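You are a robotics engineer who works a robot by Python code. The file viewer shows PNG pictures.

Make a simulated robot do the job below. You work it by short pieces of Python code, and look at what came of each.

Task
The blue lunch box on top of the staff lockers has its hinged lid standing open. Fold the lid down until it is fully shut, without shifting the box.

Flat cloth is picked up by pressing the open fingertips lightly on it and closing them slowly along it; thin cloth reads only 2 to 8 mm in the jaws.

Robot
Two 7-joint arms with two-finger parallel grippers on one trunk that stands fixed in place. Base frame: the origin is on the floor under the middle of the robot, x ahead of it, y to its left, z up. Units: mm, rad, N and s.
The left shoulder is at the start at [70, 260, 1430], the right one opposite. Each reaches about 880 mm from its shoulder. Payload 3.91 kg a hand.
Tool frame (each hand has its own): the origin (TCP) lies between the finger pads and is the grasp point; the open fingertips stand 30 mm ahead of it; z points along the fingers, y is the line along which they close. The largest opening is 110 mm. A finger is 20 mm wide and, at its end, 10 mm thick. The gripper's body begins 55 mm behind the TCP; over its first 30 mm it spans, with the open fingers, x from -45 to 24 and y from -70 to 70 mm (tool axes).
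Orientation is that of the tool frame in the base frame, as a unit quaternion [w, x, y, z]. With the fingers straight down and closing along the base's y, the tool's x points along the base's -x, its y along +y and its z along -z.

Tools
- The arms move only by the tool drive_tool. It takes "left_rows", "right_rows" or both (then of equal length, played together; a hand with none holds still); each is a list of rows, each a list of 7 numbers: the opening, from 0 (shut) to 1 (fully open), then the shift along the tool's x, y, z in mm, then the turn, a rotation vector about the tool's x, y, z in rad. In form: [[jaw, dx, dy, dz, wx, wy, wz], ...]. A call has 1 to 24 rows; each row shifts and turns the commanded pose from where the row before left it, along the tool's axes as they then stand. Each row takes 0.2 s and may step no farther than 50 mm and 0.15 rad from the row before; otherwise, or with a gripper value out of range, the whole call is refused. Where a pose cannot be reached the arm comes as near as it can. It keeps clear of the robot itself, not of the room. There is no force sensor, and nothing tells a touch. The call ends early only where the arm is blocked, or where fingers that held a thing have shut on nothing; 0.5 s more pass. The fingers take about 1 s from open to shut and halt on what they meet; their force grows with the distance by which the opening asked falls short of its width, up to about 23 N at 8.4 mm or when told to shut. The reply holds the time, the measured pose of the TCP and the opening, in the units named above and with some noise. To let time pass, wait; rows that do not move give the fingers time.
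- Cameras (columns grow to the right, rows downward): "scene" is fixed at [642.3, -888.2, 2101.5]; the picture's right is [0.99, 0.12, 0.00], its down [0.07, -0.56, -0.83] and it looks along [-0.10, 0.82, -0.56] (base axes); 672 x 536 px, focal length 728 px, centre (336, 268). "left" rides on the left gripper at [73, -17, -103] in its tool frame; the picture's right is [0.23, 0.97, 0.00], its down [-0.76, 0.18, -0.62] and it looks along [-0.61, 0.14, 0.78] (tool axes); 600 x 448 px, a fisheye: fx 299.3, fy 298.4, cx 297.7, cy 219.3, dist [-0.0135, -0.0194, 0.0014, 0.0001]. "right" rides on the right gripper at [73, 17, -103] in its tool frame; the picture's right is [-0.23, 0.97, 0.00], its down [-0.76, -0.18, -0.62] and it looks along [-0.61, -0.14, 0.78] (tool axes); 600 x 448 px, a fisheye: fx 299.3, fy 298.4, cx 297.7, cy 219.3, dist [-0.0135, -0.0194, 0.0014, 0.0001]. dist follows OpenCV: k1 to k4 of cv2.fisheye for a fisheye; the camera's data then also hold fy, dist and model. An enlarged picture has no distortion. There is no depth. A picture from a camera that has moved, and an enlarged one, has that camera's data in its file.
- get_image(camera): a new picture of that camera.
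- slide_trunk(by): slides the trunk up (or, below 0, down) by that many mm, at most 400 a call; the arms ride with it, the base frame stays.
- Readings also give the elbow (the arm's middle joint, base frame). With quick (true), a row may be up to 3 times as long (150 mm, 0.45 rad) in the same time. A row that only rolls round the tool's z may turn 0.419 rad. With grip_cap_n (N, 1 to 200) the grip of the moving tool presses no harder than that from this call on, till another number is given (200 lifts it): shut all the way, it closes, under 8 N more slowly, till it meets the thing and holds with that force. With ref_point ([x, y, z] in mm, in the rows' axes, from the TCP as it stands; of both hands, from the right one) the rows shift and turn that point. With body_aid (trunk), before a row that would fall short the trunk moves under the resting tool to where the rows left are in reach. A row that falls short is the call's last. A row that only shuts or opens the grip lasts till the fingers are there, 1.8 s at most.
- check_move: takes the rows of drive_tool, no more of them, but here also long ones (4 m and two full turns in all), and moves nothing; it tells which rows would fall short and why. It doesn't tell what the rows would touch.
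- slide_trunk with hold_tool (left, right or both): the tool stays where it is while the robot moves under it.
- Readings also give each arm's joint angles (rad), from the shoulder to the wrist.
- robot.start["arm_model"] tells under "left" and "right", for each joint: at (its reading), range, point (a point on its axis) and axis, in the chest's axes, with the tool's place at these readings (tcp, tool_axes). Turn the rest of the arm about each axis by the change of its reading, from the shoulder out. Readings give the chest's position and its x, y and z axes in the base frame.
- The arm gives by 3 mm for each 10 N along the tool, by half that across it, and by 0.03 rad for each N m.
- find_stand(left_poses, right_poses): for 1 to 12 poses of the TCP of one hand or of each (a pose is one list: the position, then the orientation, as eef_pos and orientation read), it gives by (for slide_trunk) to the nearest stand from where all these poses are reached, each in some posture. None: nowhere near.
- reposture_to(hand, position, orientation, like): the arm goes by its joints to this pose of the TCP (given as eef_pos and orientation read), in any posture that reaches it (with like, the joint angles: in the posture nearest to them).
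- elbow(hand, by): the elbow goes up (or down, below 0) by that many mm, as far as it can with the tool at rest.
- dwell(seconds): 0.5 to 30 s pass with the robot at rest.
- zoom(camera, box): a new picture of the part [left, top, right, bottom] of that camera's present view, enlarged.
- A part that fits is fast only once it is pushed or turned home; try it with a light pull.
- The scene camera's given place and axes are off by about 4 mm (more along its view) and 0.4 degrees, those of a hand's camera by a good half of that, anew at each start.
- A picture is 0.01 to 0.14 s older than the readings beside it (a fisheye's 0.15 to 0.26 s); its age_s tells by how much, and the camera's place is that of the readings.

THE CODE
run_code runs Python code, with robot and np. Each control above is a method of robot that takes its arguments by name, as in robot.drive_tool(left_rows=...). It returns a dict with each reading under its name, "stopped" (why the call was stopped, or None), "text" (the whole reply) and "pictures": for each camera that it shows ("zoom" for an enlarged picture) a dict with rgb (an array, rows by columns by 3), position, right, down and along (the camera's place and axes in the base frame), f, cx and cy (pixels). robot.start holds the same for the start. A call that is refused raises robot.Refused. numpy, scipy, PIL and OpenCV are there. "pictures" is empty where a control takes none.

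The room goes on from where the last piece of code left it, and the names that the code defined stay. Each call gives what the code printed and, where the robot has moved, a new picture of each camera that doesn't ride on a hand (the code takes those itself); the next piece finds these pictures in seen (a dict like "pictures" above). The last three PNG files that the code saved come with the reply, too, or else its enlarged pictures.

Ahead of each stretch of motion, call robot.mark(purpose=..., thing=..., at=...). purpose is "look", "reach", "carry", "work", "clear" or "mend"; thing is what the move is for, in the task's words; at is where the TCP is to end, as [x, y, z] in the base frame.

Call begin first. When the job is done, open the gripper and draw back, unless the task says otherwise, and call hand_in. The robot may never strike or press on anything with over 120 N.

Request:
begin()

```text
The code runs in /workdir/runs/start0.
time: 0.0
left_eef_pos: [315.0, 28.9, 1752.1]
left_orientation: [0.0, 0.0, 1.0, 0.0]
left_grip_width: 109.9
left_joint angles: [2.916, 0.052, -2.157, 1.101, 0.527, 2.011, -1.688]
left_elbow: [168.8, 254.6, 1794.3]
right_eef_pos: [362.2, -405.6, 1752.1]
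right_orientation: [0.0, 0.0, 1.0, -0.001]
right_grip_width: 110.2
right_joint angles: [2.953, -0.136, 2.424, 1.133, -0.552, 2.011, 1.936]
right_elbow: [166.7, -230.1, 1796.8]
trunk travel left (down, up): [-940.0, 0.0]
chest position: [1.1, -1.1, 1430.4]
chest axes: [[1.0, 0.0, -0.0001], [0.0, 1.0, 0.0001], [0.0001, -0.0001, 1.0]]
at 0 s; pictures: scene
```

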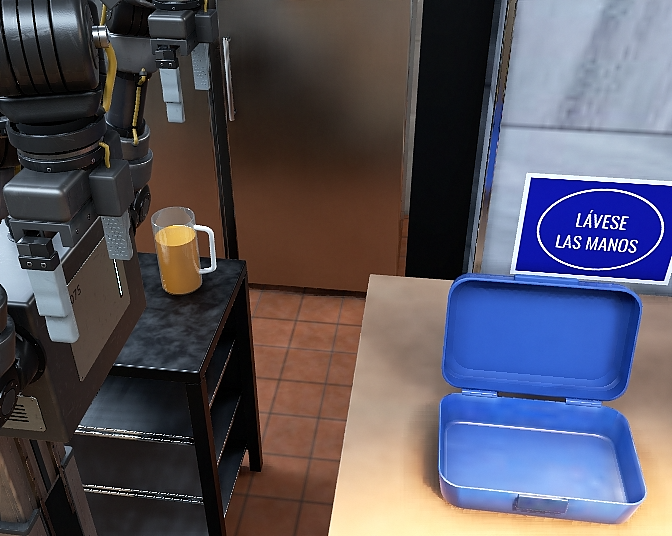

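```python
from PIL import Image
print(robot.start.keys())
print(robot.start['arm_model'])
P={}
for c in ['scene','left','right']:
    r=robot.get_image(camera=c)
    p=r['pictures'][c]; P[c]=p
    print(c,{k:v for k,v in p.items() if k!='rgb'})
    if c!='scene': Image.fromarray(p['rgb']).save(c+'.png')
z=robot.zoom(camera='scene',box=[400,250,672,536])
Z=z['pictures']['zoom']; print({k:v for k,v in Z.items() if k!='rgb'},Z['rgb'].shape)
Image.fromarray(Z['rgb']).save('z.png')
```

```text
dict_keys(['stopped', 'text', 'time', 'left_eef_pos', 'left_orientation', 'left_grip_width', 'left_joint angles', 'left_elbow', 'right_eef_pos', 'right_orientation', 'right_grip_width', 'right_joint angles', 'right_elbow', 'trunk travel left (down, up)', 'chest position', 'chest axes', 'pictures', 'arm_model'])
{'left': {'at': [2.91679, 0.05236, -2.15723, 1.102, 0.52691, 2.00992, -1.68721], 'range': [[-1.15192, 2.96706], [-0.40143, 2.56563], [-2.56563, 2.56563], [0.03491, 2.51327], [-1.46608, 1.46608], [-2.00713, 2.00713], [-3.00197, 3.00197]], 'point': [[69.9, 187.9, 0.1], [69.9, 260.3, 0.1], [95.1, 266.2, 110.6], [171.1, 254.3, 365.9], [306.6, 100.7, 479.4], [314.7, 31.0, 512.3], [314.7, 31.0, 457.3]], 'axis': [[0.0, -1.0, 0.0001], [-0.9749, 0.0, 0.2228], [-0.2225, -0.0523, -0.9735], [0.8056, 0.5526, -0.2138], [0.0496, -0.4225, -0.905], [0.9932, 0.1163, 0.0002], [-0.0002, 0.0002, 1.0]], 'slides': [False, False, False, False, False, False, False], 'tcp': [314.8, 30.9, 322.3], 'tool_axes': [[-1.0, -0.0001, -0.0002], [-0.0001, 1.0, -0.0002], [0.0002, -0.0002, -1.0]]}, 'right': {'at': [2.95222, -0.13648, 2.42374, 1.13272, -0.55222, 2.00992, 1.93557], 'range': [[-1.15192, 2.96706], [-0.40143, 2.56563], [-2.56563, 2.56563], [0.03491, 2.51327], [-1.46608, 1.46608], [-2.00713, 2.00713], [-3.00197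, 3.00197]], 'point': [[69.9, -187.7, 0.1], [69.9, -260.0, 0.1], [91.0, -244.6, 110.6], [163.8, -228.7, 366.6], [336.4, -339.9, 479.2], [361.4, -405.4, 512.3], [361.5, -405.5, 457.3]], 'axis': [[0.0, -1.0, 0.0001], [0.9821, 0.0, -0.1881], [0.1864, 0.1361, 0.973], [0.6268, 0.7462, -0.2244], [-0.1522, 0.3997, 0.9039], [0.9345, 0.356, 0.0], [0.001, -0.0027, -1.0]], 'slides': [False, False, False, False, False, False, False], 'tcp': [361.6, -405.9, 322.3], 'tool_axes': [[-1.0, 0.0008, -0.001], [0.0008, 1.0, -0.0027], [0.001, -0.0027, -1.0]]}}
scene {'position': array([ 642.3, -888.2, 2101.5]), 'right': array([0.9927, 0.1204, 0.    ]), 'down': array([ 0.0679, -0.5597, -0.8259]), 'along': array([-0.0995,  0.8199, -0.5638]), 'f': 727.6, 'cx': 336.0, 'cy': 268.0, 'age_s': 0.03}
left {'position': array([ 243. ,   15.2, 1855.1]), 'right': array([-2.274e-01,  9.738e-01,  5.000e-04]), 'down': array([0.7619, 0.1776, 0.6229]), 'along': array([ 0.6064,  0.1421, -0.7824]), 'f': 299.3, 'cx': 297.7, 'cy': 219.3, 'fy': 298.4, 'dist': array([-0.0135, -0.0194,  0.0014,  0.0001]), 'model': 'fisheye', 'age_s': 0.211}
right {'position': array([ 286.9, -389.5, 1853.6]), 'right': array([ 0.2276,  0.9738, -0.0028]), 'down': array([ 0.7617, -0.1763,  0.6235]), 'along': array([ 0.6067, -0.144 , -0.7817]), 'f': 299.3, 'cx': 297.7, 'cy': 219.3, 'fy': 298.4, 'dist': array([-0.0135, -0.0194,  0.0014,  0.0001]), 'model': 'fisheye', 'age_s': 0.244}
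{'position': array([ 642.3, -888.2, 2101.5]), 'right': array([0.9927, 0.1204, 0.    ]), 'down': array([ 0.0679, -0.5597, -0.8259]), 'along': array([-0.0995,  0.8199, -0.5638]), 'f': 1363.6, 'cx': 42.3, 'cy': 33.7, 'age_s': 0.03} (536, 672, 3)
at 0 s; pictures: left.png, right.png, z.png
```

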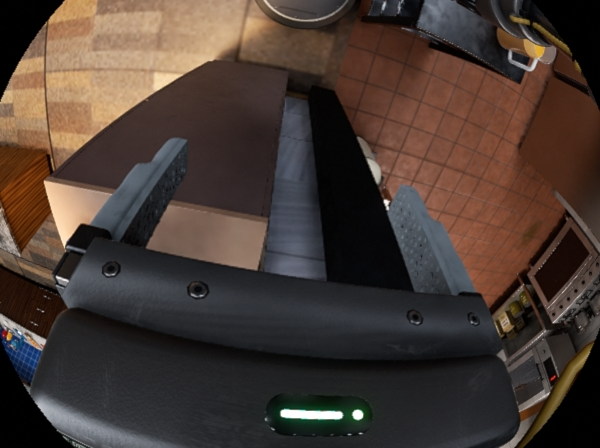

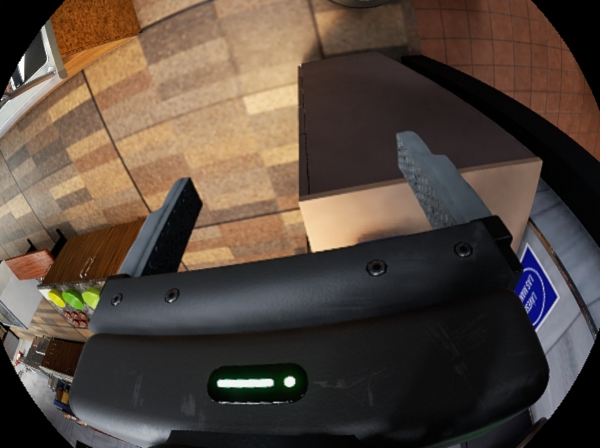

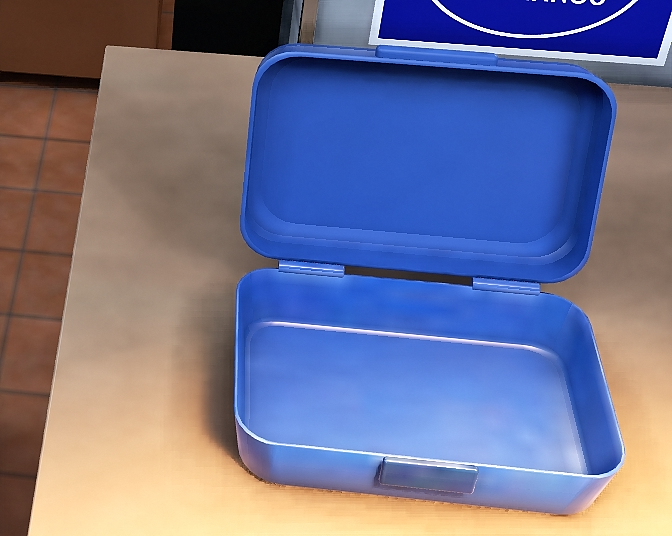

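```python
import cv2
from scipy.spatial.transform import Rotation as R
def ray(p,u,v):
    if p.get('model')=='fisheye':
        K=np.array([[p['f'],0,p['cx']],[0,p['fy'],p['cy']],[0,0,1]])
        x,y=cv2.fisheye.undistortPoints(np.array([[[u,v]]],float),K,np.array(p['dist'],float))[0,0]
    else:
        x=(u-p['cx'])/p['f']; y=(v-p['cy'])/p['f']
    d=np.array(p['right'])*x+np.array(p['down'])*y+np.array(p['along'])
    return np.array(p['position'],float),d/np.linalg.norm(d)
def tri(rs):
    A=np.zeros((3,3));b=np.zeros(3)
    for o,d in rs:
        M=np.eye(3)-np.outer(d,d);A+=M;b+=M@o
    X=np.linalg.solve(A,b)
    return X,[round(float(np.linalg.norm(np.cross(X-o,d))),1) for o,d in rs]
def onz(p,u,v,z):
    o,d=ray(p,u,v);return o+d*(z-o[2])/d[2]
def proj(p,X):
    X=np.atleast_2d(X)-p['position']
    c=np.stack([X@p['right'],X@p['down'],X@p['along']],1)
    if p.get('model')=='fisheye':
        r=np.hypot(c[:,0],c[:,1]);th=np.arctan2(r,c[:,2]);k=p['dist']
        td=th*(1+k[0]*th**2+k[1]*th**4+k[2]*th**6+k[3]*th**8)
        return np.stack([p['cx']+p['f']*td*c[:,0]/r,p['cy']+p['fy']*td*c[:,1]/r],1)
    return np.stack([p['cx']+p['f']*c[:,0]/c[:,2],p['cy']+p['f']*c[:,1]/c[:,2]],1)
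print(tri([ray(Z,106,46),ray(P['right'],542,158),ray(P['left'],269,218)]))
print(tri([ray(P['right'],299,201),ray(P['left'],45,181)]))
def zoom(c,box,name):
    q=robot.zoom(camera=c,box=box)['pictures']['zoom'];Image.fromarray(q['rgb']).save(name+'.png');return q
Z1=zoom('scene',[430,260,550,410],'z1')
Z2=zoom('scene',[540,260,660,410],'z2')
Z3=zoom('scene',[430,370,660,536],'z3')
```

```text
(array([ 574.20990534,   44.7770458 , 1441.95360359]), [11.5, 8.5, 4.8])
(array([ 571.20291499, -453.07422693, 1448.17682432]), [5.8, 5.8])
at 0 s; pictures: z1.png, z2.png, z3.png
```

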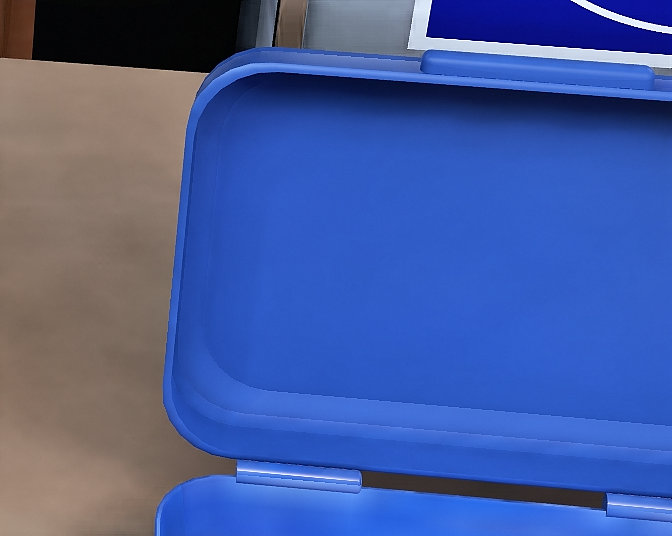

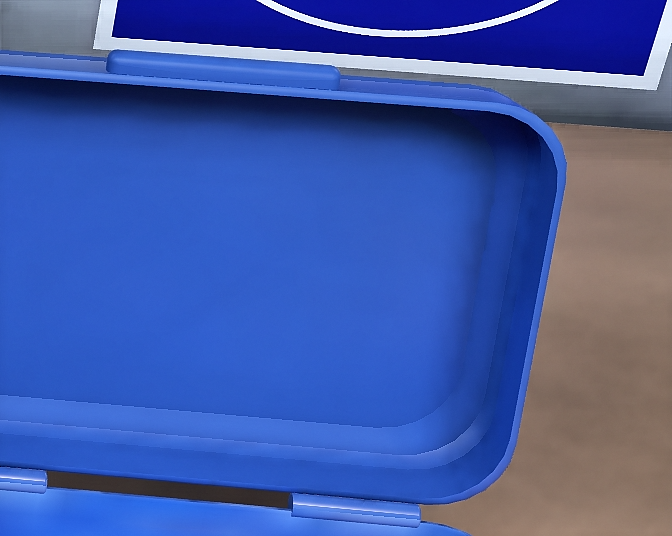

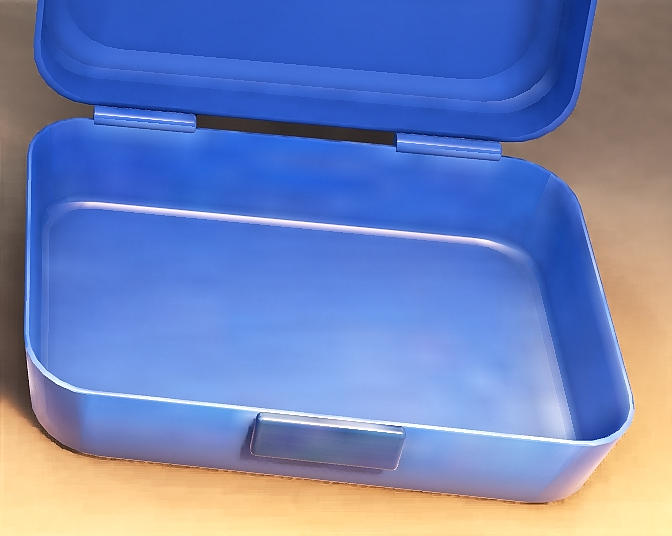

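```python
ZR=zoom('right',[480,110,600,340],'zr')
ZL=zoom('left',[210,170,330,290],'zl')
ZS=zoom('scene',[340,150,672,320],'zs')
for q in (ZR,ZL,ZS): print({k:v for k,v in q.items() if k!='rgb'})
```

```text
{'position': array([ 286.9, -389.5, 1853.6]), 'right': array([ 0.2276,  0.9738, -0.0028]), 'down': array([ 0.7617, -0.1763,  0.6235]), 'along': array([ 0.6067, -0.144 , -0.7817]), 'f': 139.9, 'cx': 299.8, 'cy': 299.8, 'age_s': 0.244}
{'position': array([ 243. ,   15.2, 1855.1]), 'right': array([-2.274e-01,  9.738e-01,  5.000e-04]), 'down': array([0.7619, 0.1776, 0.6229]), 'along': array([ 0.6064,  0.1421, -0.7824]), 'f': 1422.9, 'cx': 440.9, 'cy': 244.7, 'age_s': 0.211}
{'position': array([ 642.3, -888.2, 2101.5]), 'right': array([0.9927, 0.1204, 0.    ]), 'down': array([ 0.0679, -0.5597, -0.8259]), 'along': array([-0.0995,  0.8199, -0.5638]), 'f': 1472.7, 'cx': -8.1, 'cy': 334.8, 'age_s': 0.03}
at 0 s; pictures: zr.png, zl.png, zs.png
```

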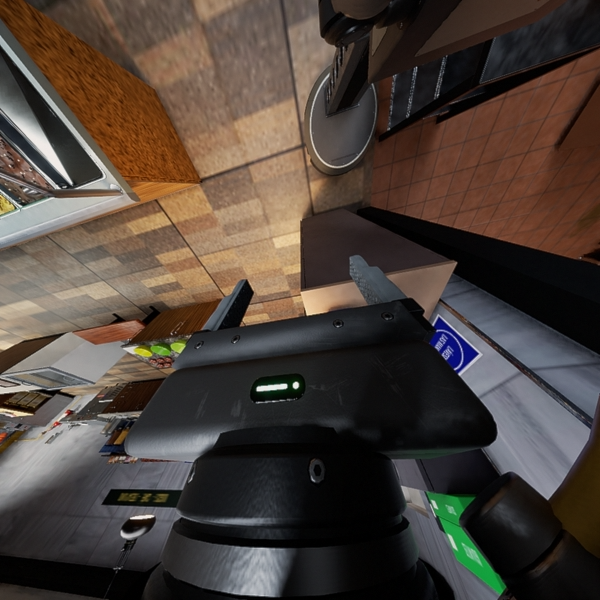

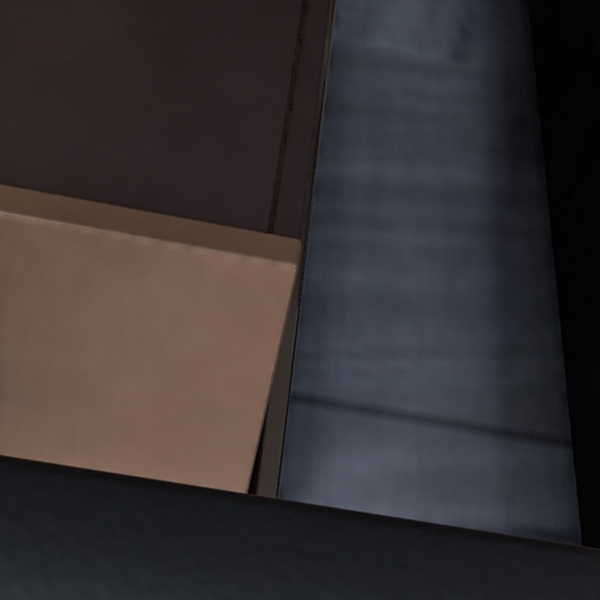

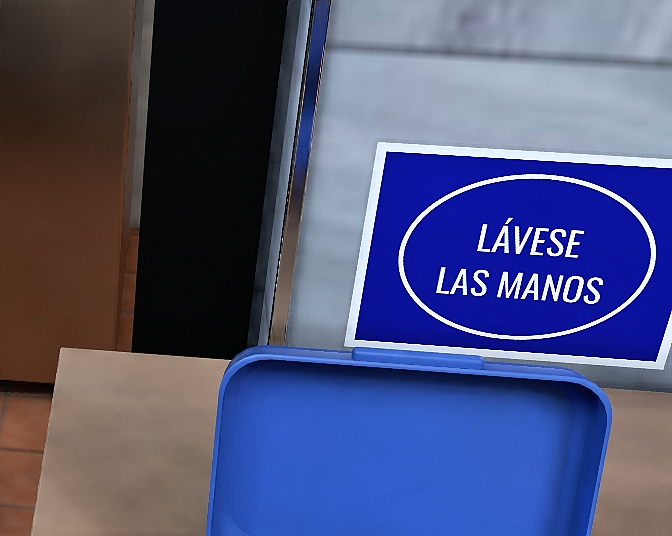

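```python
ZR=zoom('right',[515,135,565,185],'zr')
ZR2=zoom('right',[270,170,330,230],'zr2')
ZL2=zoom('left',[25,160,75,210],'zl2')
for q in (ZR,ZR2,ZL2): print({k:v for k,v in q.items() if k!='rgb'})
```

```text
{'position': array([ 286.9, -389.5, 1853.6]), 'right': array([ 0.2276,  0.9738, -0.0028]), 'down': array([ 0.7617, -0.1763,  0.6235]), 'along': array([ 0.6067, -0.144 , -0.7817]), 'f': 1298.0, 'cx': -1182.7, 'cy': 675.3, 'age_s': 0.244}
{'position': array([ 286.9, -389.5, 1853.6]), 'right': array([ 0.2276,  0.9738, -0.0028]), 'down': array([ 0.7617, -0.1763,  0.6235]), 'along': array([ 0.6067, -0.144 , -0.7817]), 'f': 2238.3, 'cx': 282.2, 'cy': 447.0, 'age_s': 0.244}
{'position': array([ 243. ,   15.2, 1855.1]), 'right': array([-2.274e-01,  9.738e-01,  5.000e-04]), 'down': array([0.7619, 0.1776, 0.6229]), 'along': array([ 0.6064,  0.1421, -0.7824]), 'f': 1326.5, 'cx': 1847.7, 'cy': 527.2, 'age_s': 0.211}
at 0 s; pictures: zr.png, zr2.png, zl2.png
```

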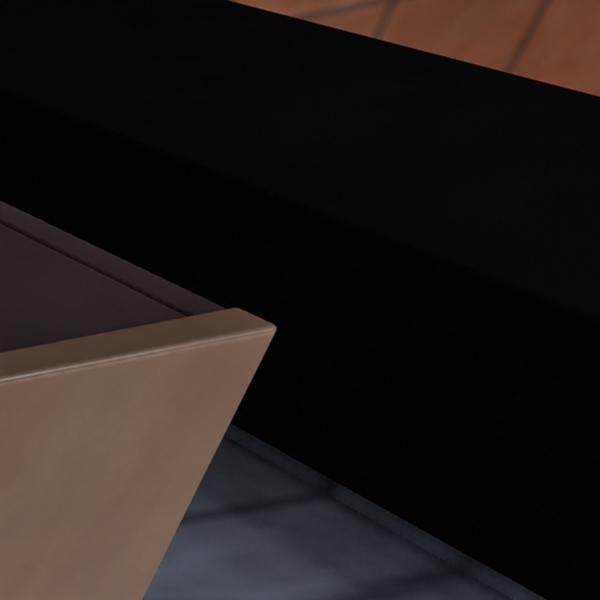

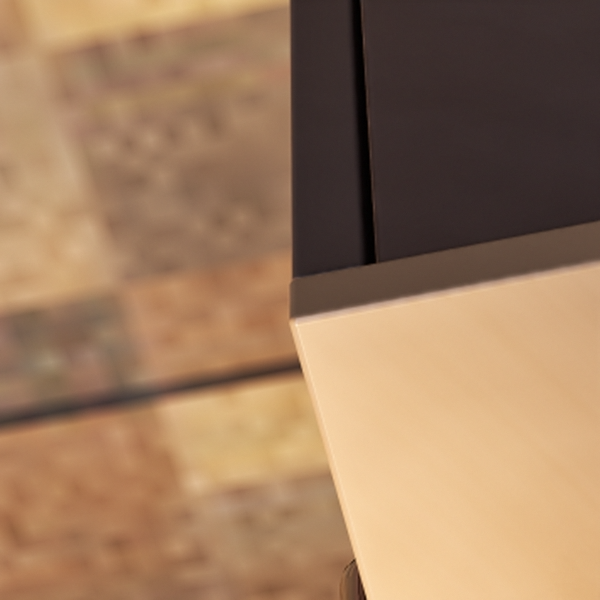

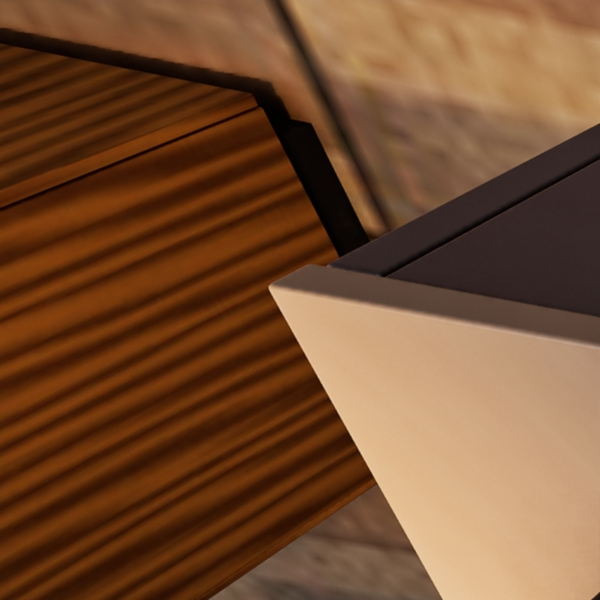

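```python
print(tri([ray(ZS,61,348),ray(ZR,277,328),ray(ZL,298,264)]))
print(tri([ray(ZR,277,328),ray(ZL,298,264)]))
print(tri([ray(ZS,61,348),ray(ZL,298,264)]))
print(tri([ray(ZS,61,348),ray(ZR,277,328)]))
print(tri([ray(ZR2,290,321),ray(ZL2,269,287)]))
for zt in (1440,1450):
    print(zt)
    print('top',onz(Z,106,46,zt),onz(Z,28,535,zt),onz(Z,671,87,zt))
    print('bottom front',onz(Z3,85,455,zt),onz(Z3,550,503,zt))
    for h in (45,55,65):
        print(h,'front rim',onz(Z3,85,392,zt+h),onz(Z3,580,445,zt+h),'hinge',onz(Z3,95,115,zt+h),onz(Z3,502,150,zt+h))
        print('  left',onz(Z3,27,155,zt+h),onz(Z3,24,335,zt+h),'right',onz(Z3,580,200,zt+h),onz(Z3,634,405,zt+h))
```

```text
(array([ 577.77615179,   42.30053452, 1447.49270254]), [7.2, 8.0, 3.0])
(array([ 572.99620076,   39.07882852, 1448.46239762]), [4.7, 4.7])
(array([ 580.61027443,   41.24360416, 1451.37471121]), [3.5, 3.5])
(array([ 580.19700284,   55.76533318, 1437.18975358]), [6.1, 6.1])
(array([ 569.26874087, -453.53247231, 1452.803666  ]), [4.4, 4.4])
1440
top [ 581.48950075   61.90051696 1440.        ] [ 577.51827306 -420.82059476 1440.        ] [1042.74870386   59.00575723 1440.        ]
bottom front [ 714.13867256 -369.90520218 1440.        ] [ 881.72299001 -370.61133766 1440.        ]
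45 front rim [ 709.74199667 -378.01144648 1485.        ] [ 880.47528418 -380.20239232 1485.        ] hinge [ 716.38884935 -235.74748502 1485.        ] [ 879.12857847 -236.22364802 1485.        ]
  left [ 688.69325535 -262.14606925 1485.        ] [ 687.97979067 -354.69194411 1485.        ] right [ 904.67495911 -260.70942934 1485.        ] [ 903.06689633 -360.28737122 1485.        ]
55 front rim [ 708.648047   -386.28701102 1495.        ] [ 876.61193813 -388.4424184  1495.        ] hinge [ 715.18708375 -246.33065639 1495.        ] [ 875.28707679 -246.79909574 1495.        ]
  left [ 687.9407289  -272.30103974 1495.        ] [ 687.23883705 -363.34576497 1495.        ] right [ 900.41907981 -270.88770299 1495.        ] [ 898.83710077 -368.85043089 1495.        ]
65 front rim [ 707.55409734 -394.56257555 1505.        ] [ 872.74859207 -396.68244448 1505.        ] hinge [ 713.98531815 -256.91382776 1505.        ] [ 871.44557512 -257.37454346 1505.        ]
  left [ 687.18820246 -282.45601023 1505.        ] [ 686.49788343 -371.99958583 1505.        ] right [ 896.1632005  -281.06597665 1505.        ] [ 894.60730521 -377.41349056 1505.        ]
1450
top [ 582.40878267   47.53769735 1450.        ] [ 578.49758866 -427.88604307 1450.        ] [1036.69505754   44.68669817 1450.        ]
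bottom front [ 713.052676   -377.74034652 1450.        ] [ 878.10359484 -378.43580724 1450.        ]
45 front rim [ 708.648047   -386.28701102 1495.        ] [ 876.61193813 -388.4424184  1495.        ] hinge [ 715.18708375 -246.33065639 1495.        ] [ 875.28707679 -246.79909574 1495.        ]
  left [ 687.9407289  -272.30103974 1495.        ] [ 687.23883705 -363.34576497 1495.        ] right [ 900.41907981 -270.88770299 1495.        ] [ 898.83710077 -368.85043089 1495.        ]
55 front rim [ 707.55409734 -394.56257555 1505.        ] [ 872.74859207 -396.68244448 1505.        ] hinge [ 713.98531815 -256.91382776 1505.        ] [ 871.44557512 -257.37454346 1505.        ]
  left [ 687.18820246 -282.45601023 1505.        ] [ 686.49788343 -371.99958583 1505.        ] right [ 896.1632005  -281.06597665 1505.        ] [ 894.60730521 -377.41349056 1505.        ]
65 front rim [ 706.46014768 -402.83814008 1515.        ] [ 868.88524602 -404.92247056 1515.        ] hinge [ 712.78355255 -267.49699913 1515.        ] [ 867.60407344 -267.94999119 1515.        ]
  left [ 686.43567601 -292.61098072 1515.        ] [ 685.75692981 -380.65340668 1515.        ] right [ 891.9073212 -291.2442503 1515.       ] [ 890.37750965 -385.97655024 1515.        ]
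at 0 s; pictures: none, as the robot has not moved
```

```python
for zh in (1492,1497,1502):
    H=(onz(Z3,95,115,zh)+onz(Z3,502,150,zh))/2
    F=onz(Z3,330,418,zh-1)
    L=H[1]-F[1]
    xl=onz(Z3,24,335,zh)[0]; xr=onz(Z3,634,405,zh)[0]
    print(zh,'H',H.round(1),'L',L.round(1),xl.round(1),xr.round(1))
    o,d=ray(Z1,540,83)
    for t in np.arange(700,950,.5):
        X=o+d*t; r=np.hypot(*(X-H)[1:]); X2=o+d*(t+.5); r2=np.hypot(*(X2-H)[1:])
        if (r-L)*(r2-L)<0: print('  lid tip',X.round(1),np.degrees(np.arctan2(X[2]-H[2],-(X[1]-H[1]))).round(1))
    for (q,u,v,x) in [(Z2,566,175,xr),(Z2,514,450,xr),(Z1,187,125,xl),(Z1,163,395,xl)]:
        o,d=ray(q,u,v);X=o+d*(x-o[0])/d[0];print('  side',X.round(1),np.degrees(np.arctan2(X[2]-H[2],-(X[1]-H[1]))).round(1))
Z4=zoom('scene',[0,130,200,360],'z4')
Z5=zoom('scene',[490,470,590,536],'z5')
Z6=zoom('scene',[430,360,510,420],'z6')
```

```text
1492 H [ 796.  -243.4 1492. ] L 140.6 687.5 900.1
  lid tip [ 798.2 -196.  1624.4] 109.7
  lid tip [ 811.5 -136.9 1583.7] 139.3
  side [ 900.1 -217.  1613.3] 102.3
  side [ 900.1 -240.8 1520.5] 95.2
  side [ 687.5 -231.6 1624.2] 95.1
  side [ 687.5 -255.4 1534. ] 74.1
1497 H [ 794.7 -248.7 1497. ] L 139.4 687.1 898.0
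  lid tip [ 797.  -201.7 1628.3] 109.7
  lid tip [ 810.2 -143.  1587.9] 139.3
  side [ 898.  -222.5 1617.3] 102.3
  side [ 898.  -246.1 1525.3] 95.2
  side [ 687.1 -237.  1628.1] 95.1
  side [ 687.1 -260.6 1538.7] 74.1
1502 H [ 793.5 -254.  1502. ] L 138.3 686.7 895.9
  lid tip [ 795.7 -207.3 1632.3] 109.7
  lid tip [ 808.7 -149.5 1592.4] 139.2
  side [ 895.9 -228.  1621.3] 102.3
  side [ 895.9 -251.4 1530.1] 95.2
  side [ 686.7 -242.4 1632. ] 95.1
  side [ 686.7 -265.8 1543.3] 74.1
at 0 s; pictures: z4.png, z5.png, z6.png
```

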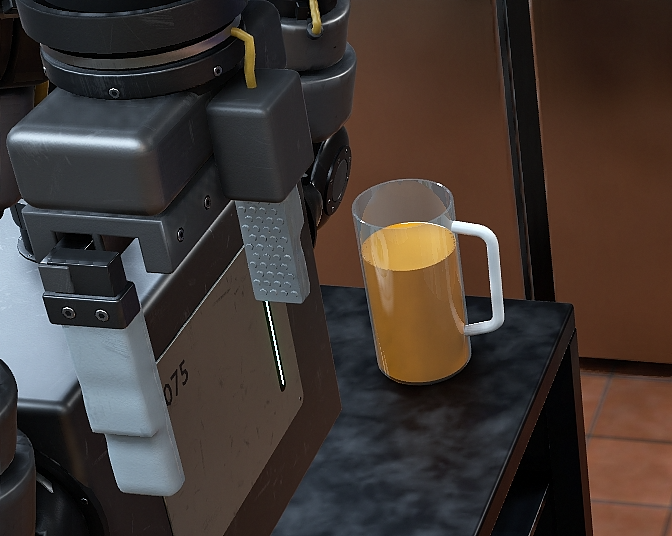

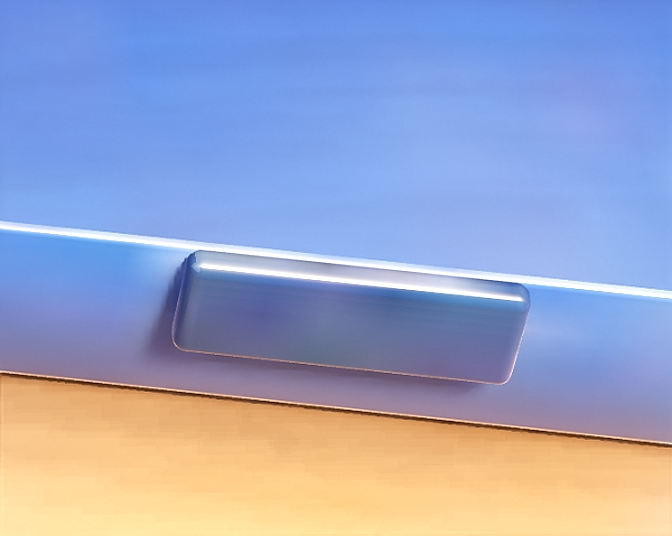

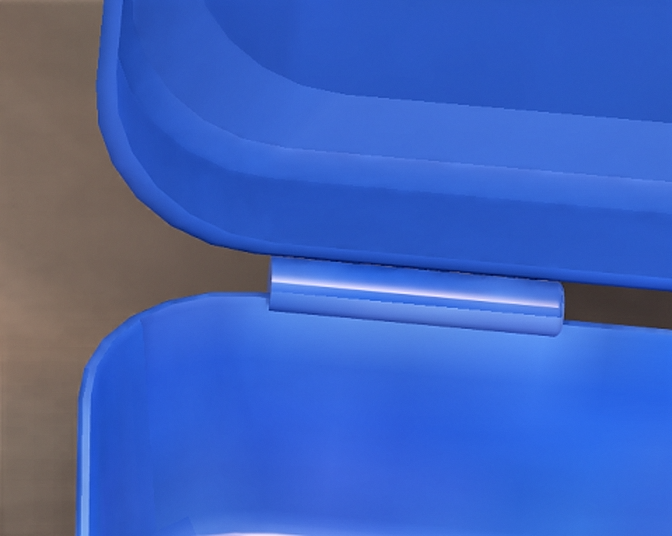

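```python
from scipy.spatial.transform import Slerp
def ori(a,phi):
    a=np.radians(a); z=np.array([np.sin(a),0,-np.cos(a)]); y=np.array([0,1.,0])
    return R.from_rotvec([np.radians(phi),0,0])*R.from_matrix(np.stack([np.cross(y,z),y,z],1))
def q2R(q): return R.from_quat([q[1],q[2],q[3],q[0]])
def rows_for(cur,poses,jaw=0):
    p,r=cur;out=[]
    for p2,r2 in poses:
        out.append([float(jaw)]+[float(v) for v in r.inv().apply(p2-p)]+[float(v) for v in (r.inv()*r2).as_rotvec()]);p,r=p2,r2
    return out
def pose_of(r): return np.array(r['right_eef_pos'],float),q2R(r['right_orientation'])
H=np.array([793,-249,1497.]);T=23;RC=115
tipc=np.array([[sx*10,sy*10,30.] for sx in(-1,1) for sy in(-1,1)])
def contact(th,gap=0):
    s=np.clip(th/110,0,1); r=ori(45+5*s,-50*s)
    t=np.radians(th);u=np.array([0,-np.cos(t),np.sin(t)]);n=np.array([0,np.sin(t),np.cos(t)])
    c=r.apply([0,0,30.]); sup=((r.apply(tipc)-c)@n).min()
    return H+u*RC+n*(T+gap-sup)-c,r
for th,g in [(110,35),(110,0),(80,0),(50,0),(20,0),(0,0)]: print(th,contact(th,g)[0].round(1))
cur=pose_of(robot.start)
pe,re=contact(110,30)
B=[cur[0],np.array([500,-300,1745.]),np.array([690,-105,1700.]),pe]
def bez(B,t): return (1-t)**3*B[0]+3*(1-t)**2*t*B[1]+3*(1-t)*t*t*B[2]+t**3*B[3]
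sl=Slerp([0,1],R.concatenate([cur[1],re]))
app=[(bez(B,t),sl(t)) for t in np.linspace(0,1,13)[1:]]
for p,r in app: print(p.round(0),r.apply([-.61,-.14,.78]).round(2))
arc=[contact(th) for th in np.linspace(110,0,10)]
print(robot.check_move(right_rows=rows_for(cur,app+arc))['text'])
```

```text
110 [ 770.  -128.7 1593.4]
110 [ 770.  -161.5 1605.3]
80 [ 770.5 -222.4 1632.4]
50 [ 771.  -288.9 1625.8]
20 [ 771.5 -342.8 1587. ]
0 [ 771.8 -364.  1548.3]
[ 398. -378. 1750.] [ 0.67 -0.17 -0.73]
[ 435. -347. 1745.] [ 0.72 -0.2  -0.67]
[ 473. -315. 1739.] [ 0.77 -0.22 -0.6 ]
[ 511. -282. 1732.] [ 0.81 -0.23 -0.53]
[ 550. -250. 1722.] [ 0.86 -0.24 -0.46]
[ 588. -219. 1710.] [ 0.89 -0.24 -0.38]
[ 624. -192. 1697.] [ 0.92 -0.23 -0.31]
[ 659. -168. 1681.] [ 0.95 -0.22 -0.23]
[ 692. -149. 1663.] [ 0.97 -0.2  -0.15]
[ 722. -136. 1643.] [ 0.98 -0.18 -0.07]
[ 748. -131. 1620.] [ 0.99 -0.15  0.01]
[ 770. -133. 1595.] [ 0.99 -0.12  0.09]
right hand would fall short: row 4, 5, 6, 7, 8, 9, 10, 11, 12, 13, 14, 15, 16, 17, 18, 19, 20, 21, 22 (row 4: the arm would meet the robot's body; short by 25.0 mm and 0.052 rad; another posture of the arm reaches the last pose; with body_aid the robot looks for a place from which the rows are in reach)
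at 0 s; pictures: scene
```

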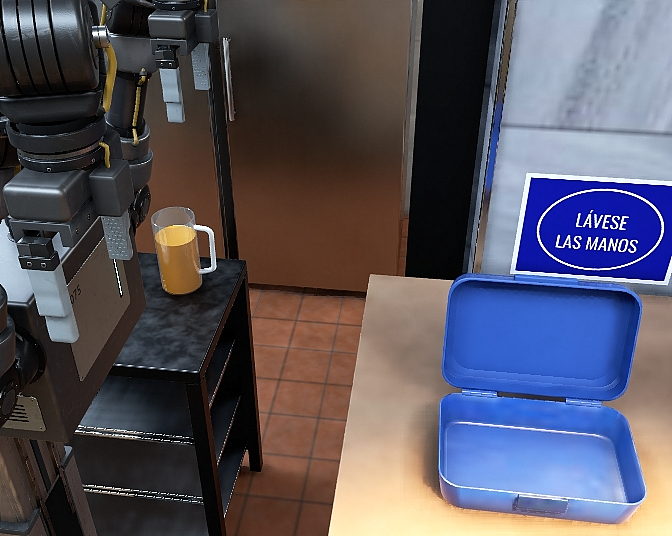

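```python
def contact(th,gap=0,A0=50,PH=-50,A1=45):
    s=np.clip(th/110,0,1); r=ori(A1+(A0-A1)*s,PH*s)
    t=np.radians(th);u=np.array([0,-np.cos(t),np.sin(t)]);n=np.array([0,np.sin(t),np.cos(t)])
    c=r.apply([0,0,30.]); sup=((r.apply(tipc)-c)@n).min()
    return H+u*RC+n*(T+gap-sup)-c,r
for A0,PH in [(50,-50),(60,-50),(55,-35)]:
  for b1 in ([500,-300,1710.],[560,-400,1720.],[580,-350,1700.]):
    pe,re=contact(110,30,A0,PH)
    B=[cur[0],np.array(b1),np.array([690,-105,1700.]),pe]
    sl=Slerp([0,1],R.concatenate([cur[1],re]))
    app=[(bez(B,t),sl(t)) for t in np.linspace(0,1,13)[1:]]
    arc=[contact(th,0,A0,PH) for th in np.linspace(110,0,10)]
    print(A0,PH,b1,robot.check_move(right_rows=rows_for(cur,app+arc))['text'])
```

```text
50 -50 [500, -300, 1710.0] right hand would fall short: row 4, 5, 6, 7, 8, 9, 10, 11, 12, 13, 14, 15, 16, 17, 18, 19, 20, 21, 22 (row 4: the arm would meet the robot's body; short by 37.0 mm and 0.07 rad; another posture of the arm reaches the last pose; with body_aid the robot looks for a place from which the rows are in reach)
50 -50 [560, -400, 1720.0] right hand would fall short: row 9, 10, 11, 12, 13, 14, 15, 16, 17, 18, 19, 20, 21, 22 (row 9: joint 3, 4 at its end (1 is at the shoulder); short by 40.0 mm and 0.087 rad; another posture of the arm reaches the last pose; with body_aid the robot looks for a place from which the rows are in reach)
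50 -50 [580, -350, 1700.0] right hand would fall short: row 6, 8, 9, 10, 11, 12, 13, 14, 15, 16, 17, 18, 19, 20, 21, 22 (row 6: the arm would meet the robot's body; short by 45.0 mm and 0.087 rad; another posture of the arm reaches the last pose; with body_aid the robot looks for a place from which the rows are in reach)
60 -50 [500, -300, 1710.0] right hand would fall short: row 4, 5, 6, 7, 8, 9, 10, 11, 12, 13, 14, 15, 16, 17, 18, 19, 20, 21, 22 (row 4: the arm would meet the robot's body; short by 30.0 mm and 0.07 rad; another posture of the arm reaches the last pose; with body_aid the robot looks for a place from which the rows are in reach)
60 -50 [560, -400, 1720.0] right hand would fall short: row 5, 6, 7, 8, 9, 10, 11, 12, 13, 14, 15, 16, 17, 18, 19, 20, 21, 22 (row 5: joint 3, 5 at its end (1 is at the shoulder); short by 17.0 mm and 0.035 rad; another posture of the arm reaches the last pose; with body_aid the robot looks for a place from which the rows are in reach)
60 -50 [580, -350, 1700.0] right hand would fall short: row 5, 6, 7, 8, 9, 10, 11, 12, 13, 14, 15, 16, 17, 18, 19, 20, 21, 22 (row 5: joint 3, 5 at its end (1 is at the shoulder); short by 16.0 mm and 0.035 rad; another posture of the arm reaches the last pose; with body_aid the robot looks for a place from which the rows are in reach)
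55 -35 [500, -300, 1710.0] right hand would fall short: row 4, 5, 6, 7, 8, 9, 10, 11, 12, 13, 14, 15, 16, 17, 18, 19, 20, 21, 22 (row 4: the arm would meet the robot's body; short by 11.0 mm and 0.017 rad; another posture of the arm reaches the last pose; with body_aid the robot looks for a place from which the rows are in reach)
55 -35 [560, -400, 1720.0] right hand would fall short: row 8, 9, 10, 11, 12, 13, 14, 15, 16, 17, 18, 19, 20, 21, 22 (row 8: joint 3, 4 at its end (1 is at the shoulder); short by 29.0 mm and 0.052 rad; another posture of the arm reaches the last pose; with body_aid the robot looks for a place from which the rows are in reach)
55 -35 [580, -350, 1700.0] right hand would fall short: row 8, 9, 10, 11, 12, 13, 14, 15, 16, 17, 18, 19, 20, 21, 22 (row 8: joint 3, 4 at its end (1 is at the shoulder); short by 34.0 mm and 0.07 rad; another posture of the arm reaches the last pose; with body_aid the robot looks for a place from which the rows are in reach)
at 0 s; pictures: scene
```

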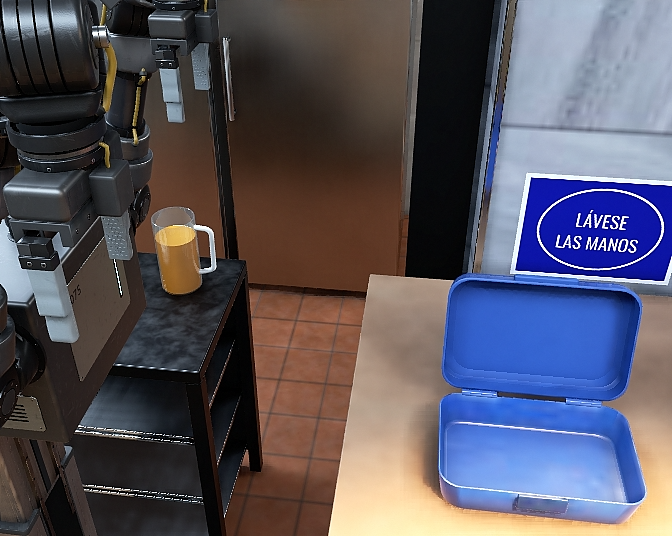

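```python
from scipy.optimize import least_squares
AM=robot.start['arm_model'];CH=np.array(robot.start['chest position'])
def rot(a,t):
    K=np.array([[0,-a[2],a[1]],[a[2],0,-a[0]],[-a[1],a[0],0]]);return np.eye(3)+np.sin(t)*K+(1-np.cos(t))*K@K
def fk(q,h='right'):
    m=AM[h];Rm=np.eye(3);t=np.zeros(3);pts=[]
    for i in range(7):
        p=np.array(m['point'][i]);a=np.array(m['axis'][i]);a=a/np.linalg.norm(a)
        pts.append(Rm@p+t+CH)
        Ri=rot(a,q[i]-m['at'][i]); t=t+Rm@(p-Ri@p);Rm=Rm@Ri
    return Rm@np.array(m['tcp'])+t+CH,R.from_matrix(Rm@np.array(m['tool_axes']).T),np.array(pts)
def ik(p,r,q0,h='right',w=.3):
    lo,hi=np.array(AM[h]['range']).T
    def f(q):
        a,b,_=fk(q,h);return np.r_[a-p,200*(r.inv()*b).as_rotvec(),w*(q-q0)]
    s=least_squares(f,np.clip(q0,lo+1e-3,hi-1e-3),bounds=(lo,hi),max_nfev=60)
    return s.x,np.linalg.norm(s.fun[:6])
q0=np.array(robot.start['right_joint angles'])
print(fk(q0)[0])
lo,hi=np.array(AM['right']['range']).T
rng=np.random.default_rng(0)
for th,g in [(110,30),(0,0)]:
    p,r=contact(th,g);S=[]
    for k in range(25):
        q,e=ik(p,r,rng.uniform(lo,hi) if k else q0)
        if e<1:S.append(q)
    print(th)
    for q in sorted(S,key=lambda q:q[2]): print(q.round(2),fk(q)[2][3].round(0))
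```

```text
[ 362.38965519 -406.93309068 1752.76844283]
110
[ 2.04 -0.2  -1.11  0.29 -1.22 -1.15  1.14] [ 391. -160. 1608.]
[ 1.69 -0.08 -0.93  0.87  0.48 -1.73 -0.46] [ 441. -205. 1495.]
[ 1.69 -0.05 -0.79  0.92 -0.12 -1.74  0.03] [ 442. -219. 1496.]
[ 1.88 -0.12 -0.75  0.56 -1.08 -1.54  0.9 ] [ 419. -196. 1567.]
[ 1.87 -0.11 -0.73  0.58 -1.05 -1.57  0.87] [ 421. -199. 1563.]
[ 1.78 -0.09 -0.67  0.75 -0.82 -1.68  0.62] [ 433. -209. 1532.]
[ 2.1  -0.4   1.53  0.11  1.22  0.61 -1.98] [ 381. -142. 1615.]
[ 2.1  -0.4   1.53  0.11  1.22  0.61 -1.98] [ 381. -142. 1615.]
[ 2.1  -0.36  1.66  0.03  1.2   0.73 -2.  ] [ 387. -157. 1614.]
[ 2.1  -0.36  1.66  0.03  1.2   0.74 -2.  ] [ 387. -157. 1614.]
0
[ 2.2   0.39 -1.93  0.69 -1.18  0.22  1.94] [ 370. -379. 1633.]
[ 2.15  0.39 -1.75  0.61 -1.27  0.1   1.83] [ 376. -376. 1624.]
[ 2.08  0.37 -1.4   0.47 -1.37 -0.18  1.63] [ 386. -370. 1612.]
[ 2.08  0.37 -1.39  0.47 -1.37 -0.19  1.63] [ 387. -369. 1612.]
[ 2.06  0.36 -1.28  0.44 -1.39 -0.28  1.58] [ 389. -368. 1609.]
[ 2.05  0.36 -1.22  0.42 -1.39 -0.33  1.55] [ 390. -368. 1607.]
[ 2.03  0.36 -1.13  0.41 -1.4  -0.4   1.51] [ 391. -368. 1605.]
at 0 s; pictures: none, as the robot has not moved
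```

```python
def contact_r(th,r,gap=0,x=793):
    t=np.radians(th);u=np.array([0,-np.cos(t),np.sin(t)]);n=np.array([0,np.sin(t),np.cos(t)])
    c=r.apply([0,0,30.]); sup=((r.apply(tipc)-c)@n).min()
    return np.array([x,H[1],H[2]])+u*RC+n*(T+gap-sup)-c,r
def ik3(p,r,q3,seed):
    idx=[0,1,3,4,5,6]
    def full(v): q=np.zeros(7);q[idx]=v;q[2]=q3;return q
    def f(v):
        a,b,_=fk(full(v));return np.r_[a-p,200*(r.inv()*b).as_rotvec()]
    s=least_squares(f,seed[idx],max_nfev=40);return full(s.x),np.linalg.norm(s.fun)
for th,g,phs in [(110,25,(0,-25,-50)),(0,0,(30,0,-25))]:
  for a in (50,65):
    for ph in phs:
        p,r=contact_r(th,ori(a,ph),g)
        for q3,seed in [(2.45,np.array([2.2,0,0,.7,0,.8,1.7])),(-2.2,np.array([2.2,.2,0,.7,-1,.5,2]))]:
            q,e=ik3(p,r,q3,seed)
            print(th,a,ph,q.round(2),round(e,1),'margin',np.minimum(q-lo,hi-q).min().round(2),fk(q)[2][3].round(0))
```

```text
110 50 0 [ 2.39 -0.34  2.45  0.83  0.8   0.52  3.99] 0.0 margin -0.99 [ 335. -152. 1681.]
110 50 0 [ 2.32 -0.   -2.2   0.69 -1.04  0.38  2.41] 0.0 margin 0.37 [ 361. -235. 1675.]
110 50 -25 [ 2.38 -0.48  2.45  0.86  0.52  0.67  3.62] 0.0 margin -0.61 [ 325. -104. 1665.]
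110 50 -25 [ 2.2  -0.25 -2.2   0.27 -1.29  0.21  1.88] 2.9 margin 0.16 [ 372. -145. 1630.]
110 50 -50 [ 2.34 -0.63  2.45  0.93  0.13  0.71  3.17] 0.0 margin -0.23 [ 317.  -55. 1634.]
110 50 -50 [ 2.13 -0.36 -2.2   0.18 -1.33 -0.09  1.57] 4.8 margin 0.04 [ 373. -105. 1599.]
110 65 0 [ 2.48 -0.52  2.45  1.25  0.57  0.08  3.85] 0.0 margin -0.84 [ 298.  -91. 1683.]
110 65 0 [ 2.39  0.17 -2.2   1.19 -0.83 -0.06  2.68] 0.0 margin 0.33 [ 342. -299. 1694.]
110 65 -25 [ 2.46 -0.61  2.45  1.24  0.39  0.18  3.52] 0.0 margin -0.52 [ 292.  -61. 1666.]
110 65 -25 [ 2.37  0.05 -2.2   1.11 -1.   -0.15  2.34] 0.0 margin 0.37 [ 349. -256. 1689.]
110 65 -50 [ 2.42 -0.71  2.45  1.26  0.17  0.21  3.17] 0.0 margin -0.31 [ 287.  -30. 1640.]
110 65 -50 [ 2.33 -0.04 -2.2   1.07 -1.13 -0.31  2.03] 0.0 margin 0.33 [ 358. -221. 1676.]
0 50 30 [ 1.96  0.44  2.45 -0.25  1.32  0.38  4.65] 0.0 margin -1.65 [ 389. -440. 1534.]
0 50 30 [ 2.28  0.62 -2.2   1.01 -0.62  0.48  2.59] 0.0 margin 0.37 [ 327. -461. 1627.]
0 50 0 [ 1.93  0.37  2.45 -0.41  1.29  0.77  4.42] 0.0 margin -1.42 [ 403. -415. 1531.]
0 50 0 [ 2.31  0.47 -2.2   1.01 -0.91  0.24  2.23] 0.0 margin 0.37 [ 341. -410. 1652.]
0 50 -25 [ 2.4  -0.23  2.45  1.19  0.43  0.32  3.2 ] 0.0 margin -0.2 [ 341. -193. 1689.]
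0 50 -25 [ 2.3   0.36 -2.2   1.03 -1.07 -0.02  2.  ] 0.0 margin 0.37 [ 353. -371. 1660.]
0 65 30 [ 1.73  0.58  2.45 -0.82  1.1   0.43  4.91] 0.0 margin -1.9 [ 378. -484. 1455.]
0 65 30 [ 2.31  0.75 -2.2   1.34 -0.47  0.03  2.69] 0.0 margin 0.32 [ 302. -499. 1615.]
0 65 0 [ 2.43 -0.13  2.45  1.36  0.63 -0.11  3.4 ] 0.0 margin -0.4 [ 336. -232. 1701.]
0 65 0 [ 2.33  0.64 -2.2   1.36 -0.68 -0.13  2.33] 0.0 margin 0.37 [ 314. -467. 1637.]
0 65 -25 [ 2.42 -0.26  2.45  1.43  0.42 -0.12  3.12] 0.0 margin -0.12 [ 333. -185. 1694.]
0 65 -25 [ 2.33  0.55 -2.2   1.37 -0.82 -0.31  2.05] 0.0 margin 0.37 [ 326. -439. 1648.]
at 0 s; pictures: none, as the robot has not moved
```

```python
def ikdir(tip,zd,q3,seed,q7=2.2):
    idx=[0,1,3,4,5]
    def full(v): q=np.zeros(7);q[idx]=v;q[2]=q3;q[6]=q7;return q
    def f(v):
        a,b,_=fk(full(v));z=b.apply([0,0,1.]);return np.r_[a+30*z-tip,200*(z-zd)]
    s=least_squares(f,seed[idx],max_nfev=40);return full(s.x),np.linalg.norm(s.fun)
# where did the first path meet the body?
pe,re=contact(110,30);B=[cur[0],np.array([500,-300,1745.]),np.array([690,-105,1700.]),pe];sl=Slerp([0,1],R.concatenate([cur[1],re]))
q=q0
for t in np.linspace(0,1,13)[1:6]:
    q,e=ik3(bez(B,t),sl(t),2.5,q);print(q.round(2),fk(q)[2][3].round(0))
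for tip in ([793,-165,1600],[830,-165,1600],[793,-364,1520]):
  for a in (45,52,60):
    for ph in (20,0,-20,-35):
        zd=ori(a,ph).apply([0,0,1.])
        q,e=ikdir(np.array(tip,float),zd,2.48,np.array([2.3,-.2,0,.9,.5,.5,2]))
        b=fk(q)[1]
        print(tip,a,ph,q.round(2),round(e,1),'elb',fk(q)[2][3].round(0),'toolx',b.apply([1,0,0.]).round(2))
```

```text
[ 2.91 -0.19  2.5   1.09 -0.76  1.97  1.81] [ 182. -210. 1790.]
[ 2.81 -0.24  2.5   1.01 -1.    1.98  1.62] [ 214. -188. 1774.]
[ 2.72 -0.29  2.5   0.9  -1.17  2.    1.5 ] [ 243. -170. 1756.]
[ 2.63 -0.33  2.5   0.77 -1.3   2.    1.46] [ 271. -156. 1736.]
[ 2.53 -0.36  2.5   0.62 -1.37  1.99  1.47] [ 298. -146. 1712.]
[793, -165, 1600] 45 20 [ 2.26 -0.07  2.48  0.34  1.15  0.56  2.2 ] 1.7 elb [ 380. -255. 1651.] toolx [ 0.46 -0.87  0.18]
[793, -165, 1600] 45 0 [ 2.28 -0.17  2.48  0.37  1.01  0.79  2.2 ] 3.4 elb [ 373. -218. 1656.] toolx [ 0.31 -0.9   0.32]
[793, -165, 1600] 45 -20 [ 2.3  -0.3   2.48  0.5   0.72  0.94  2.2 ] 0.0 elb [ 360. -166. 1658.] toolx [ 0.04 -0.93  0.38]
[793, -165, 1600] 45 -35 [ 2.33 -0.44  2.48  0.67  0.39  0.93  2.2 ] 0.0 elb [ 343. -116. 1653.] toolx [-0.23 -0.91  0.36]
[793, -165, 1600] 52 20 [ 2.42 -0.24  2.48  0.89  0.9   0.32  2.2 ] 0.0 elb [ 334. -188. 1694.] toolx [ 0.24 -0.97 -0.03]
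[793, -165, 1600] 52 0 [ 2.43 -0.33  2.48  0.86  0.75  0.5   2.2 ] 0.0 elb [ 328. -157. 1689.] toolx [ 0.1  -0.99  0.13]
[793, -165, 1600] 52 -20 [ 2.42 -0.44  2.48  0.89  0.54  0.62  2.2 ] 0.0 elb [ 321. -119. 1678.] toolx [-0.08 -0.97  0.24]
[793, -165, 1600] 52 -35 [ 2.41 -0.52  2.48  0.93  0.34  0.66  2.2 ] 0.0 elb [ 315.  -88. 1664.] toolx [-0.23 -0.93  0.29]
[793, -165, 1600] 60 20 [ 2.48 -0.35  2.48  1.13  0.76  0.11  2.2 ] 0.0 elb [ 312. -150. 1702.] toolx [ 0.15 -0.99 -0.09]
[793, -165, 1600] 60 0 [ 2.48 -0.42  2.48  1.11  0.62  0.26  2.2 ] 0.0 elb [ 306. -123. 1695.] toolx [ 0.03 -1.    0.05]
[793, -165, 1600] 60 -20 [ 2.47 -0.51  2.48  1.11  0.46  0.35  2.2 ] 0.0 elb [ 300.  -92. 1682.] toolx [-0.1  -0.98  0.17]
[793, -165, 1600] 60 -35 [ 2.46 -0.58  2.48  1.13  0.31  0.38  2.2 ] 0.0 elb [ 297.  -69. 1668.] toolx [-0.2  -0.95  0.23]
[830, -165, 1600] 45 20 [ 2.21 -0.07  2.48  0.31  1.04  0.53  2.2 ] 19.4 elb [ 390. -254. 1636.] toolx [ 0.41 -0.9   0.17]
[830, -165, 1600] 45 0 [ 2.22 -0.16  2.48  0.33  0.9   0.75  2.2 ] 20.6 elb [ 385. -220. 1639.] toolx [ 0.25 -0.92  0.29]
[830, -165, 1600] 45 -20 [ 2.19 -0.24  2.48  0.29  0.66  0.97  2.2 ] 15.7 elb [ 387. -188. 1627.] toolx [ 0.02 -0.92  0.39]
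[830, -165, 1600] 45 -35 [ 2.13 -0.3   2.48  0.21  0.36  1.14  2.2 ] 8.0 elb [ 396. -168. 1604.] toolx [-0.22 -0.9   0.36]
[830, -165, 1600] 52 20 [ 2.22 -0.09  2.48  0.35  0.97  0.5   2.2 ] 0.0 elb [ 388. -245. 1639.] toolx [ 0.36 -0.92  0.15]
[830, -165, 1600] 52 0 [ 2.21 -0.16  2.48  0.31  0.85  0.73  2.2 ] 0.9 elb [ 388. -220. 1635.] toolx [ 0.22 -0.93  0.29]
[830, -165, 1600] 52 -20 [ 2.26 -0.31  2.48  0.51  0.55  0.8   2.2 ] 0.0 elb [ 370. -164. 1644.] toolx [-0.04 -0.95  0.29]
[830, -165, 1600] 52 -35 [ 2.26 -0.41  2.48  0.61  0.3   0.81  2.2 ] 0.0 elb [ 360. -127. 1637.] toolx [-0.23 -0.93  0.28]
[830, -165, 1600] 60 20 [ 2.37 -0.27  2.48  0.89  0.73  0.2   2.2 ] 0.0 elb [ 346. -177. 1679.] toolx [ 0.18 -0.98 -0.02]
[830, -165, 1600] 60 0 [ 2.37 -0.34  2.48  0.86  0.6   0.36  2.2 ] 0.0 elb [ 341. -152. 1674.] toolx [ 0.06 -0.99  0.1 ]
[830, -165, 1600] 60 -20 [ 2.36 -0.43  2.48  0.88  0.42  0.46  2.2 ] 0.0 elb [ 336. -121. 1664.] toolx [-0.09 -0.98  0.19]
[830, -165, 1600] 60 -35 [ 2.34 -0.5   2.48  0.9   0.26  0.49  2.2 ] 0.0 elb [ 333.  -98. 1652.] toolx [-0.21 -0.95  0.23]
[793, -364, 1520] 45 20 [2.28 0.16 2.48 0.73 1.05 0.42 2.2 ] 0.0 elb [ 368. -340. 1653.] toolx [ 0.11 -0.97 -0.24]
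[793, -364, 1520] 45 0 [ 2.35 -0.01  2.48  0.94  0.77  0.48  2.2 ] 0.0 elb [ 356. -277. 1681.] toolx [-0.14 -0.98 -0.14]
[793, -364, 1520] 45 -20 [ 2.38 -0.17  2.48  1.09  0.47  0.47  2.2 ] 0.0 elb [ 349. -214. 1685.] toolx [-0.34 -0.94 -0.02]
[793, -364, 1520] 45 -35 [ 2.36 -0.29  2.48  1.17  0.26  0.42  2.2 ] 0.0 elb [ 347. -172. 1675.] toolx [-0.45 -0.89  0.07]
[793, -364, 1520] 52 20 [2.36 0.07 2.48 1.03 0.91 0.22 2.2 ] 0.0 elb [ 352. -308. 1681.] toolx [-0.02 -0.93 -0.37]
[793, -364, 1520] 52 0 [ 2.4  -0.06  2.48  1.14  0.68  0.26  2.2 ] 0.0 elb [ 344. -257. 1694.] toolx [-0.18 -0.96 -0.23]
[793, -364, 1520] 52 -20 [ 2.41 -0.2   2.48  1.24  0.45  0.25  2.2 ] 0.0 elb [ 340. -204. 1692.] toolx [-0.32 -0.94 -0.09]
[793, -364, 1520] 52 -35 [ 2.39 -0.3   2.48  1.3   0.27  0.2   2.2 ] 0.0 elb [ 339. -166. 1682.] toolx [-0.4  -0.91  0.01]
[793, -364, 1520] 60 20 [ 2.4   0.01  2.48  1.23  0.81 -0.01  2.2 ] 0.0 elb [ 343. -285. 1694.] toolx [-0.06 -0.89 -0.44]
[793, -364, 1520] 60 0 [ 2.43 -0.1   2.48  1.3   0.63  0.03  2.2 ] 0.0 elb [ 338. -242. 1700.] toolx [-0.18 -0.93 -0.31]
[793, -364, 1520] 60 -20 [ 2.42 -0.22  2.48  1.37  0.44  0.01  2.2 ] 0.0 elb [ 335. -197. 1696.] toolx [-0.28 -0.95 -0.17]
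[793, -364, 1520] 60 -35 [ 2.4  -0.3   2.48  1.42  0.29 -0.03  2.2 ] 0.0 elb [ 335. -166. 1686.] toolx [-0.34 -0.94 -0.06]
at 0 s; pictures: none, as the robot has not moved
```

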